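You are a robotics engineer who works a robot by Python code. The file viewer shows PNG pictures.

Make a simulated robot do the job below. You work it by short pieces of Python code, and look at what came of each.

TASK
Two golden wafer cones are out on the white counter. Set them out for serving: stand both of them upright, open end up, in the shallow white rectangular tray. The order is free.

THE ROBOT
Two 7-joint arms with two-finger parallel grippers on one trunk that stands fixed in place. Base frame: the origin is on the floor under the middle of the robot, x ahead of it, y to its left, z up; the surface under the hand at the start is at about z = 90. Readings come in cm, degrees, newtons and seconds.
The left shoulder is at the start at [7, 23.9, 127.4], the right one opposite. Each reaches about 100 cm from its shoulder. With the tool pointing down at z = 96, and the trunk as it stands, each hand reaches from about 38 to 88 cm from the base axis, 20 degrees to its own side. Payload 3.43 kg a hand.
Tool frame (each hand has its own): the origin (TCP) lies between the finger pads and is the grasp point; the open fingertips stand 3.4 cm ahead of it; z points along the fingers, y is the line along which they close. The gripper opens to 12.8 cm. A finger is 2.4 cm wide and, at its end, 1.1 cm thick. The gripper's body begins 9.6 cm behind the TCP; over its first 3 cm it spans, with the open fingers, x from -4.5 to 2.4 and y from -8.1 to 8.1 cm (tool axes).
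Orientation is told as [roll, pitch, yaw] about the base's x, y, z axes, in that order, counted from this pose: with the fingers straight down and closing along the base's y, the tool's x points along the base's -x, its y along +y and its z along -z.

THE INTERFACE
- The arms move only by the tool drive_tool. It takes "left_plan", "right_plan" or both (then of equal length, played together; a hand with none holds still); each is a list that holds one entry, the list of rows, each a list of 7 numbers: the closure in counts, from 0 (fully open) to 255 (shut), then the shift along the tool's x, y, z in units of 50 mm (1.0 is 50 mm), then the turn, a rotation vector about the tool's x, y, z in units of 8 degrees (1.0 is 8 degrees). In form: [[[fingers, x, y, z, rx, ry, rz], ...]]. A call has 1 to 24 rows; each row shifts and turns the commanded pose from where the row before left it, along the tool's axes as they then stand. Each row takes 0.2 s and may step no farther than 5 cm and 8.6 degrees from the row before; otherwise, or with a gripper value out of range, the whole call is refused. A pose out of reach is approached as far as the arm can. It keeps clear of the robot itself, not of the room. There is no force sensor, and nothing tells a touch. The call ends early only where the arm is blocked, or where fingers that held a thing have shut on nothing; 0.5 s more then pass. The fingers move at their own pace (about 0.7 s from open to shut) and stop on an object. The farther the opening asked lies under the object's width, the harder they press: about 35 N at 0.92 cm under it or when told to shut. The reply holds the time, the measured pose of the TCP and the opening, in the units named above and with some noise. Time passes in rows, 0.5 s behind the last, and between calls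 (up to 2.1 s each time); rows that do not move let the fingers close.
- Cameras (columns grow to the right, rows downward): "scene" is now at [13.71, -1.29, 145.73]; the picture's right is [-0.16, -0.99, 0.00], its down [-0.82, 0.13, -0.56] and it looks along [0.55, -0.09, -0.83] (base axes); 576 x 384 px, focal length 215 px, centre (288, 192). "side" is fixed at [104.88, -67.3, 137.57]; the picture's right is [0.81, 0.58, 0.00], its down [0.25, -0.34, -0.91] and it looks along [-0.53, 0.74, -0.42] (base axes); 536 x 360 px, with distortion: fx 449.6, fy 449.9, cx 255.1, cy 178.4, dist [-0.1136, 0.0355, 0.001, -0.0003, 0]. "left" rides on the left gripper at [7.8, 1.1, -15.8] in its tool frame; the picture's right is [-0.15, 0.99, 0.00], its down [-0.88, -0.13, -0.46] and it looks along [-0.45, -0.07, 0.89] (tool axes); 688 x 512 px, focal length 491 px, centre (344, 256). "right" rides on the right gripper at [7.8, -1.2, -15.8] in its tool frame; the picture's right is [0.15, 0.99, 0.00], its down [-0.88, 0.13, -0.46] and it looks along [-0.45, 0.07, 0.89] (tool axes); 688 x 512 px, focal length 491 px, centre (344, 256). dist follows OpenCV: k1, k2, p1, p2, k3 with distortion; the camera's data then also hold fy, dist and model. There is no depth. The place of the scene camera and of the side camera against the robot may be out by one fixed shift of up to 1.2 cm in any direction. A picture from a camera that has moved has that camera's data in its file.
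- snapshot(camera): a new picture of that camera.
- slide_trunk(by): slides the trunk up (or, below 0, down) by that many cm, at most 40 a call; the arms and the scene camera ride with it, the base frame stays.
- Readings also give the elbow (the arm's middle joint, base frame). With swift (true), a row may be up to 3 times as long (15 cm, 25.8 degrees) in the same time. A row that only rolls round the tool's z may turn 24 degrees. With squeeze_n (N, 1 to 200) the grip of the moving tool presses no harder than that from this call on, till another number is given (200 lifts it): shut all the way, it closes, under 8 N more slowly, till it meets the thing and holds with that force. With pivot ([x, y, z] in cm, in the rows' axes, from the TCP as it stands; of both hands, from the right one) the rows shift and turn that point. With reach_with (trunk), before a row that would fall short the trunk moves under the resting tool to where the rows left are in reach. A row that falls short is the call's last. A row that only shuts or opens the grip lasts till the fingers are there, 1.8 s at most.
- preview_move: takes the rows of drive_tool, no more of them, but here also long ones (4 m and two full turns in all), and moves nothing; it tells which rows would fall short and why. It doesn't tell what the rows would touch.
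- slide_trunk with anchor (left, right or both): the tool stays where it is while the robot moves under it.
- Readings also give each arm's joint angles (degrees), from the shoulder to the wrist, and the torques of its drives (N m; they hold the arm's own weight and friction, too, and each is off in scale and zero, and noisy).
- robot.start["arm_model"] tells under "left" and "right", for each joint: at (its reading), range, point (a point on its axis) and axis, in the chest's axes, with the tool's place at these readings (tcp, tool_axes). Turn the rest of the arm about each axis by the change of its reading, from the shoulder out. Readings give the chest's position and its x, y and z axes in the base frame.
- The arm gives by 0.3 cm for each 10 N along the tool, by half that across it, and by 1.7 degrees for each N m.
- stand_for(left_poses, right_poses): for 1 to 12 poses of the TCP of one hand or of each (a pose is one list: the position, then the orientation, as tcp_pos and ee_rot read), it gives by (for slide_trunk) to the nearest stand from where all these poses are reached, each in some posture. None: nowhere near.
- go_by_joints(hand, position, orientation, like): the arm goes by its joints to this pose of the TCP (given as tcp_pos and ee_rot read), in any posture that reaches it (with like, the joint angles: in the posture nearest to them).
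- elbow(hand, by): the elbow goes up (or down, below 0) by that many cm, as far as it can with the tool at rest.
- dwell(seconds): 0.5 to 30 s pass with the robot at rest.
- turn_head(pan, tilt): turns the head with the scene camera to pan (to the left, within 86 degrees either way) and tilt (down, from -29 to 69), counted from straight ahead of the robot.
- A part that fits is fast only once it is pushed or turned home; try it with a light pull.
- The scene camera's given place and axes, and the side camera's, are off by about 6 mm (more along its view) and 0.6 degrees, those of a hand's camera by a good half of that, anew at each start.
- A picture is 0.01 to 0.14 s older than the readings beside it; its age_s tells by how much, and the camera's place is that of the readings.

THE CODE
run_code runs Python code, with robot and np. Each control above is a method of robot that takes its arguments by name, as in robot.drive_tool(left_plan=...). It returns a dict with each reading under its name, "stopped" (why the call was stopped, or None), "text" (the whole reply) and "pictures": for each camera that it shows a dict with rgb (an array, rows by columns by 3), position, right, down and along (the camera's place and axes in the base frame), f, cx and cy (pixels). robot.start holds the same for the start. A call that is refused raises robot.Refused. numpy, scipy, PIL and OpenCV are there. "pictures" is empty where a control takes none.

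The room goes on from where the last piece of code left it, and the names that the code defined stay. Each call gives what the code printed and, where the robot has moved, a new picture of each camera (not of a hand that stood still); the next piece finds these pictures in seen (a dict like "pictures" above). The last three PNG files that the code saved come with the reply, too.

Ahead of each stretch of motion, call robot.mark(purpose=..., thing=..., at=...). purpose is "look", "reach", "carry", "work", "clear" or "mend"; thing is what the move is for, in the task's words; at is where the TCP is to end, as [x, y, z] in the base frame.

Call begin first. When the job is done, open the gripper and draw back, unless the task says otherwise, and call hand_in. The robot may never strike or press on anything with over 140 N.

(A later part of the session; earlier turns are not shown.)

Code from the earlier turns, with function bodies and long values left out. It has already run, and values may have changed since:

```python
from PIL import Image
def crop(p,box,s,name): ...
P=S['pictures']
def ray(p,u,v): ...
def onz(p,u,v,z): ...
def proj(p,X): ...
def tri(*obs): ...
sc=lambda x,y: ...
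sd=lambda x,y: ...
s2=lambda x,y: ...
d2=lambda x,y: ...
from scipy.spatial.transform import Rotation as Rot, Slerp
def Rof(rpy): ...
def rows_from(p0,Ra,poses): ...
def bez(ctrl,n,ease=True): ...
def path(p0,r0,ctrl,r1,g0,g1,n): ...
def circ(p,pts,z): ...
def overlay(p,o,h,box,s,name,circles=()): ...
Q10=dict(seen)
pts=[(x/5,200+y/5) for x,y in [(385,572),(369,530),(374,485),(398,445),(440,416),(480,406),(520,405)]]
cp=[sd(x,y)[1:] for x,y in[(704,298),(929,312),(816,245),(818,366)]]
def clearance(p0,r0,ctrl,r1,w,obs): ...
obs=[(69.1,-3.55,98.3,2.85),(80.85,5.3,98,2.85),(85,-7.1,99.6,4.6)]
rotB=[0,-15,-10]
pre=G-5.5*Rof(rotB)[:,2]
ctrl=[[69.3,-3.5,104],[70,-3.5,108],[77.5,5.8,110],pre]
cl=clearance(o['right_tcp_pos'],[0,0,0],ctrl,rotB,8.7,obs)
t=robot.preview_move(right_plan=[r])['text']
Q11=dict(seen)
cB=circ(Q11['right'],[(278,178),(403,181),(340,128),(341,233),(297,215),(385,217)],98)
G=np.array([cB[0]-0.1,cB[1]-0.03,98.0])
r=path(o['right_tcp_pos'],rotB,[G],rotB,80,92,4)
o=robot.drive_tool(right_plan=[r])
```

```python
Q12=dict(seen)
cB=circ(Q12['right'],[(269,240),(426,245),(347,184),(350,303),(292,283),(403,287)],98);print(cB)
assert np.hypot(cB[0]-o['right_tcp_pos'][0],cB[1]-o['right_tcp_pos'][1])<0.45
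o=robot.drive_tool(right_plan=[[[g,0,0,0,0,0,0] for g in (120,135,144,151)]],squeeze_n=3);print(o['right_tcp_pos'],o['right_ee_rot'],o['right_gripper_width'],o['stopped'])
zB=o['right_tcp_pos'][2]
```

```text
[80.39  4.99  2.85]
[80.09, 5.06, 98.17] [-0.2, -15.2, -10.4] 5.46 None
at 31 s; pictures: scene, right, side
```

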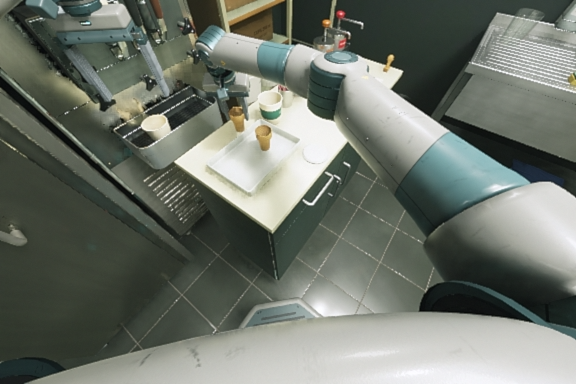

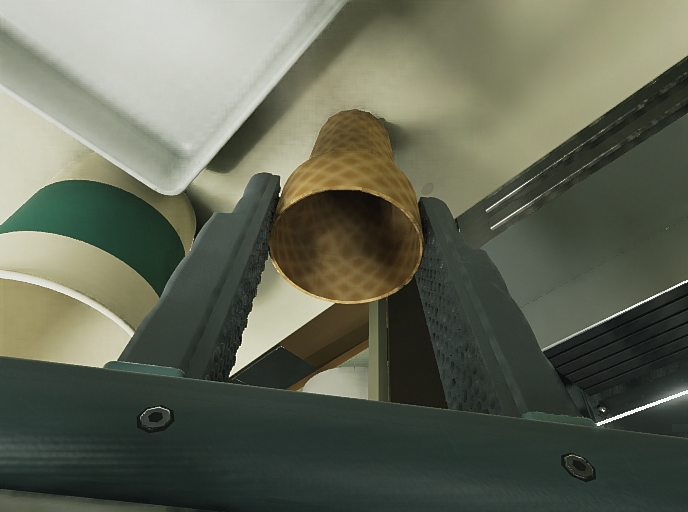

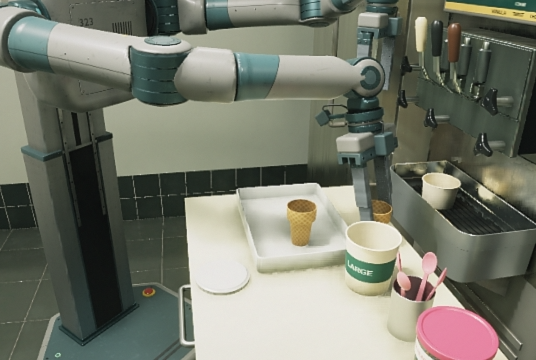

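```python
Q13=dict(seen)
rB=o['right_ee_rot']
ctrl=[[80.1,5.05,106],[79,5,108],[61,4.6,108],[60.7,4.6,104],[60.7,4.6,99.6]]
print(bez([o['right_tcp_pos']]+ctrl,13)[0].round(1), clearance(o['right_tcp_pos'],rB,ctrl,rB,5.5,[obs[0],obs[2]]))
r=path(o['right_tcp_pos'],rB,ctrl,rB,151,151,13)
t=robot.preview_move(right_plan=[r])['text'];print(t)
if t.startswith('every'):
    robot.mark(purpose="carry",thing="second golden wafer cone",at=[60.7,4.6,98.5])
    o=robot.drive_tool(right_plan=[r]);print(o['text'])
```

```text
[[ 80.1   5.1  99.2]
 [ 80.    5.1 100.8]
 [ 79.5   5.  102.8]
 [ 78.    5.  104.7]
 [ 75.5   4.9 105.9]
 [ 72.6   4.9 106.4]
 [ 69.7   4.8 106.5]
 [ 66.8   4.7 106.1]
 [ 64.2   4.7 105.2]
 [ 62.1   4.6 103.9]
 [ 61.    4.6 102.2]
 [ 60.7   4.6 100.6]
 [ 60.7   4.6  99.6]] [4.71, 3.74]
every row is in reach
clock: 34.5
left_tcp_pos: [68.97, 27.2, 116.31]
left_ee_rot: [0.0, 0.1, 0.1]
left_gripper_width: 12.81
left_joint angles: [92.0, 36.8, -73.6, 81.0, -91.3, 107.5, -135.7]
left_joint torques: [27.57, 2.05, 11.23, 3.61, -0.4, -0.47, -0.35]
left_elbow: [43.01, 47.2, 130.44]
right_tcp_pos: [60.88, 4.52, 99.35]
right_ee_rot: [-0.1, -15.2, -10.4]
right_gripper_width: 5.46
right_joint angles: [81.9, 9.6, -88.3, 97.1, -113.2, 93.3, -83.0]
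right_joint torques: [24.86, 0.3, 6.65, 4.1, -0.76, 0.36, -0.27]
right_elbow: [49.56, -27.91, 122.34]
right joints allow a turn about the tool's z of: [270.0, -90.0]
trunk travel left (down, up): [-75.8, 18.2]
chest position: [0.58, 0.21, 128.04]
chest axes: [[1.0, 0.0, -0.0048], [0.0, 1.0, -0.0011], [0.0048, 0.0011, 1.0]]
head pan, tilt: [-9.0, 55.9]
at 34 s; pictures: scene, right, side
```

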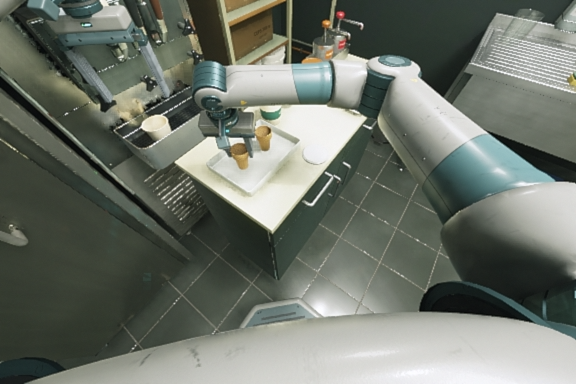

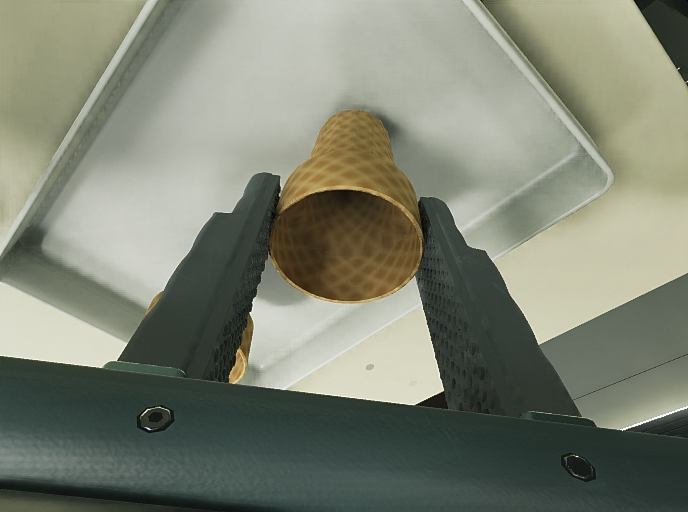

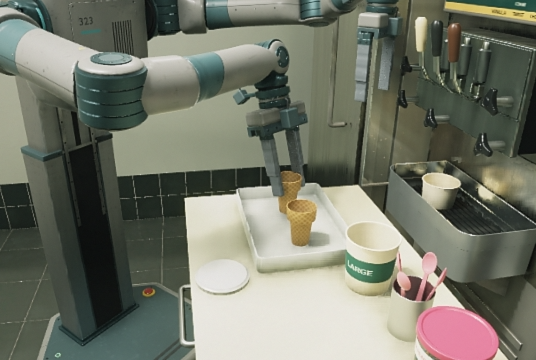

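```python
dz=o['right_tcp_pos'][2]-(zB+0.26)
o=robot.drive_tool(right_plan=[path(o['right_tcp_pos'],rB,[np.array(o['right_tcp_pos'])-[0,0,dz]],rB,151,151,3)]);print(o['right_tcp_pos'],zB)
if o['right_tcp_pos'][2]-zB<0.48:
    robot.mark(purpose="clear",thing="second golden wafer cone",at=[55,-8,114])
    o=robot.drive_tool(right_plan=[[[g,0,0,0,0,0,0] for g in (135,80)]]);print(o['right_gripper_width'],o['right_tcp_pos'],o['stopped'])
```

```text
[60.77, 4.43, 98.42] 98.17
8.81 [60.81, 4.43, 98.31] None
at 36 s; pictures: scene, right, side
```

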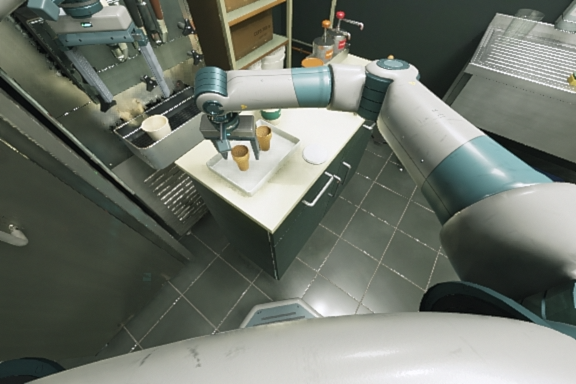

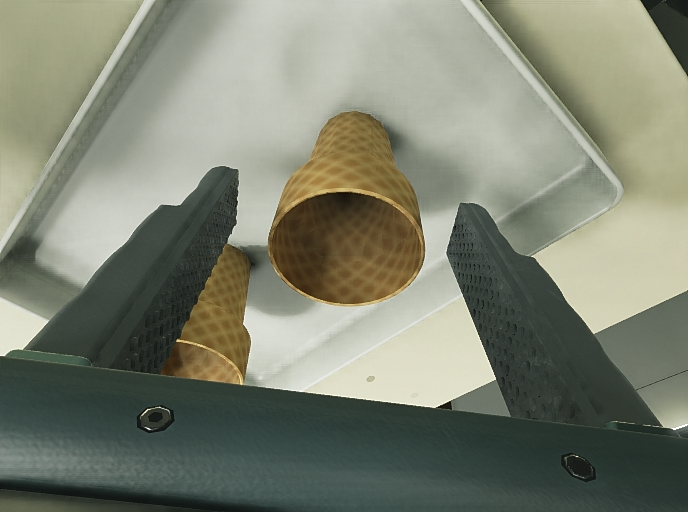

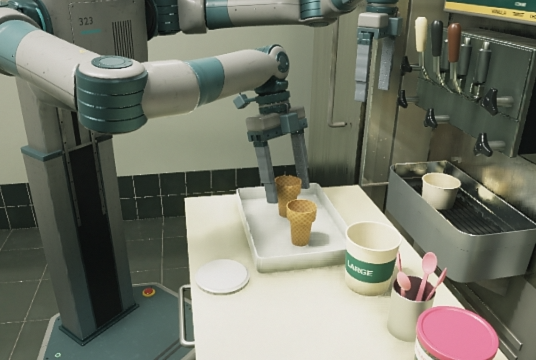

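```python
ctrl=[[59.2,4.7,105],[57.5,5,111],[56,0,114],[55,-8,114]]
cl=clearance(o['right_tcp_pos'],rB,ctrl,rB,8.8,[obs[0],(61.05,4.35,98.3,2.85)]);print(cl,clearance(o['right_tcp_pos'],rB,ctrl,rB,12.8,[obs[0]]))
r=path(o['right_tcp_pos'],rB,ctrl,rB,80,0,9)
if min(cl)>1.1:
    o=robot.drive_tool(right_plan=[r]);print(o['right_tcp_pos'],o['right_gripper_width'],o['stopped'])
f1=robot.snapshot(camera='side')['pictures']['side'];f2=robot.snapshot(camera='scene')['pictures']['scene']
im=np.hstack([q['rgb'][160:360,170:460] for q in (P['side'],f1)])
Image.fromarray(im).resize((im.shape[1]*3,im.shape[0]*3),Image.BICUBIC).save('final.png')
```

```text
[4.83, 1.52] [4.8]
[55.05, -8.05, 114.42] 12.6 None
at 39 s; pictures: scene, right, side, final.png
```

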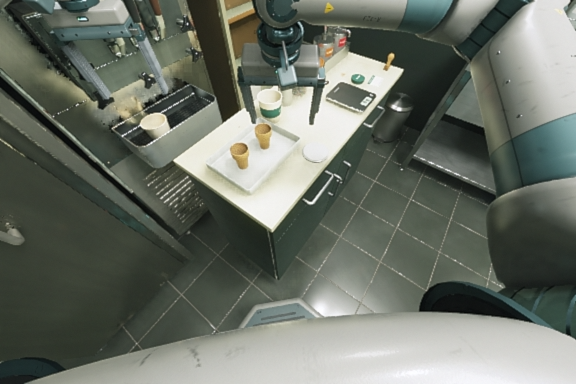

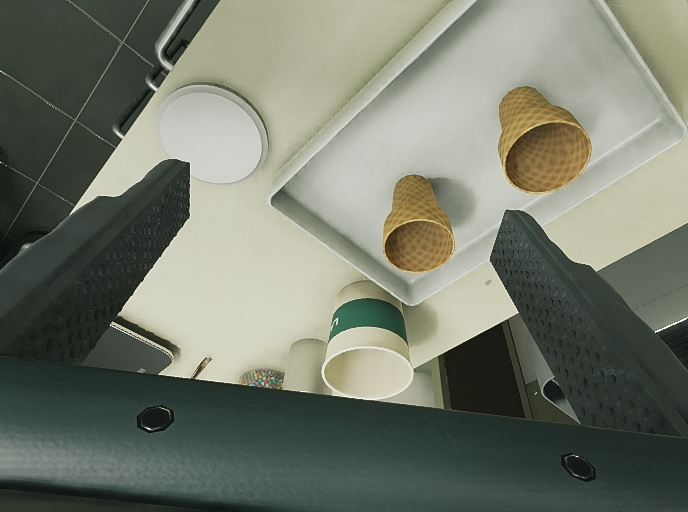

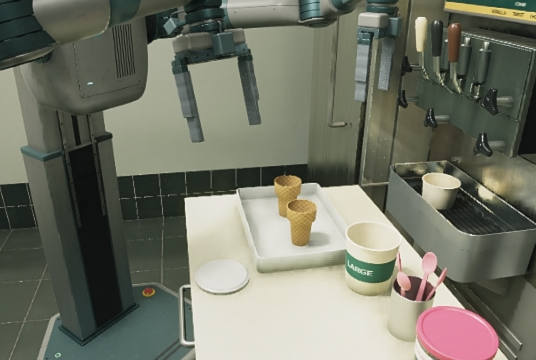

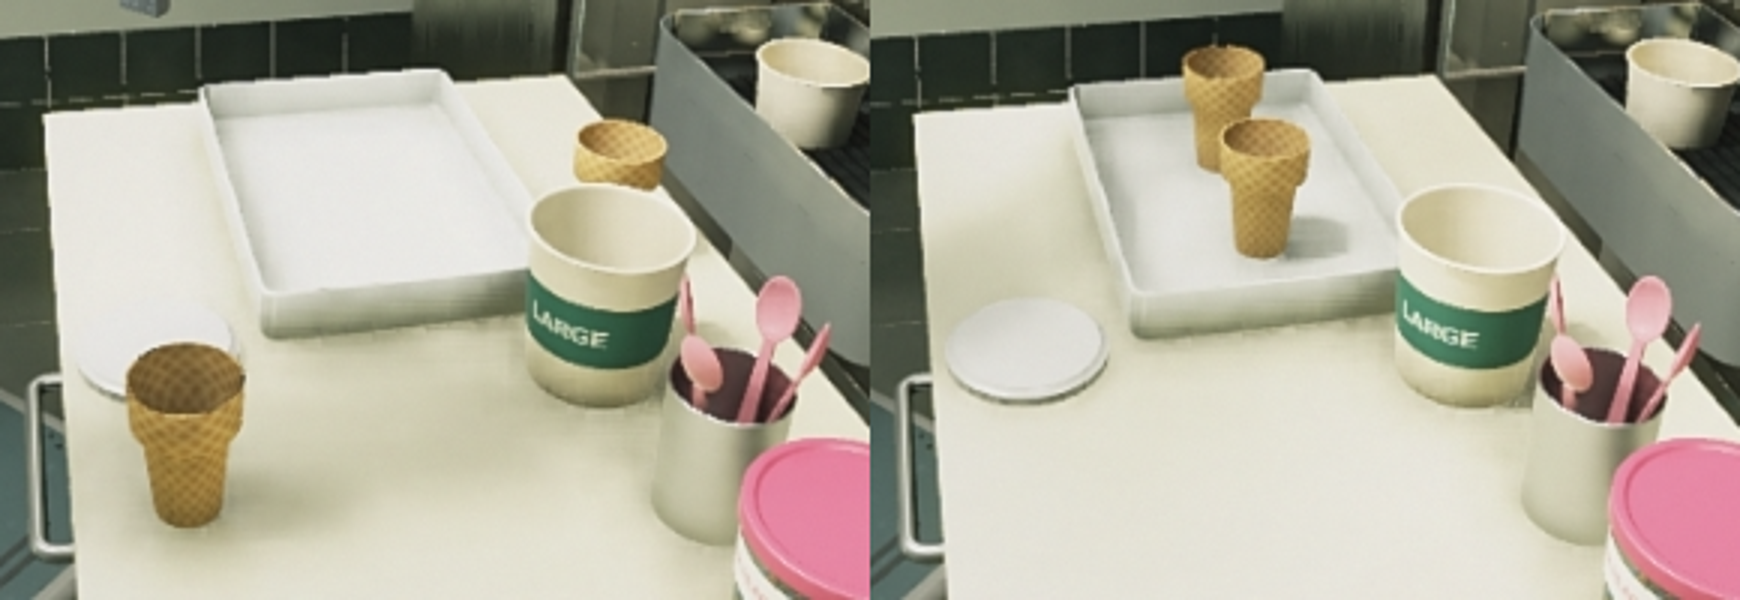

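Request:
hand_in()

```text
Handed in.
```

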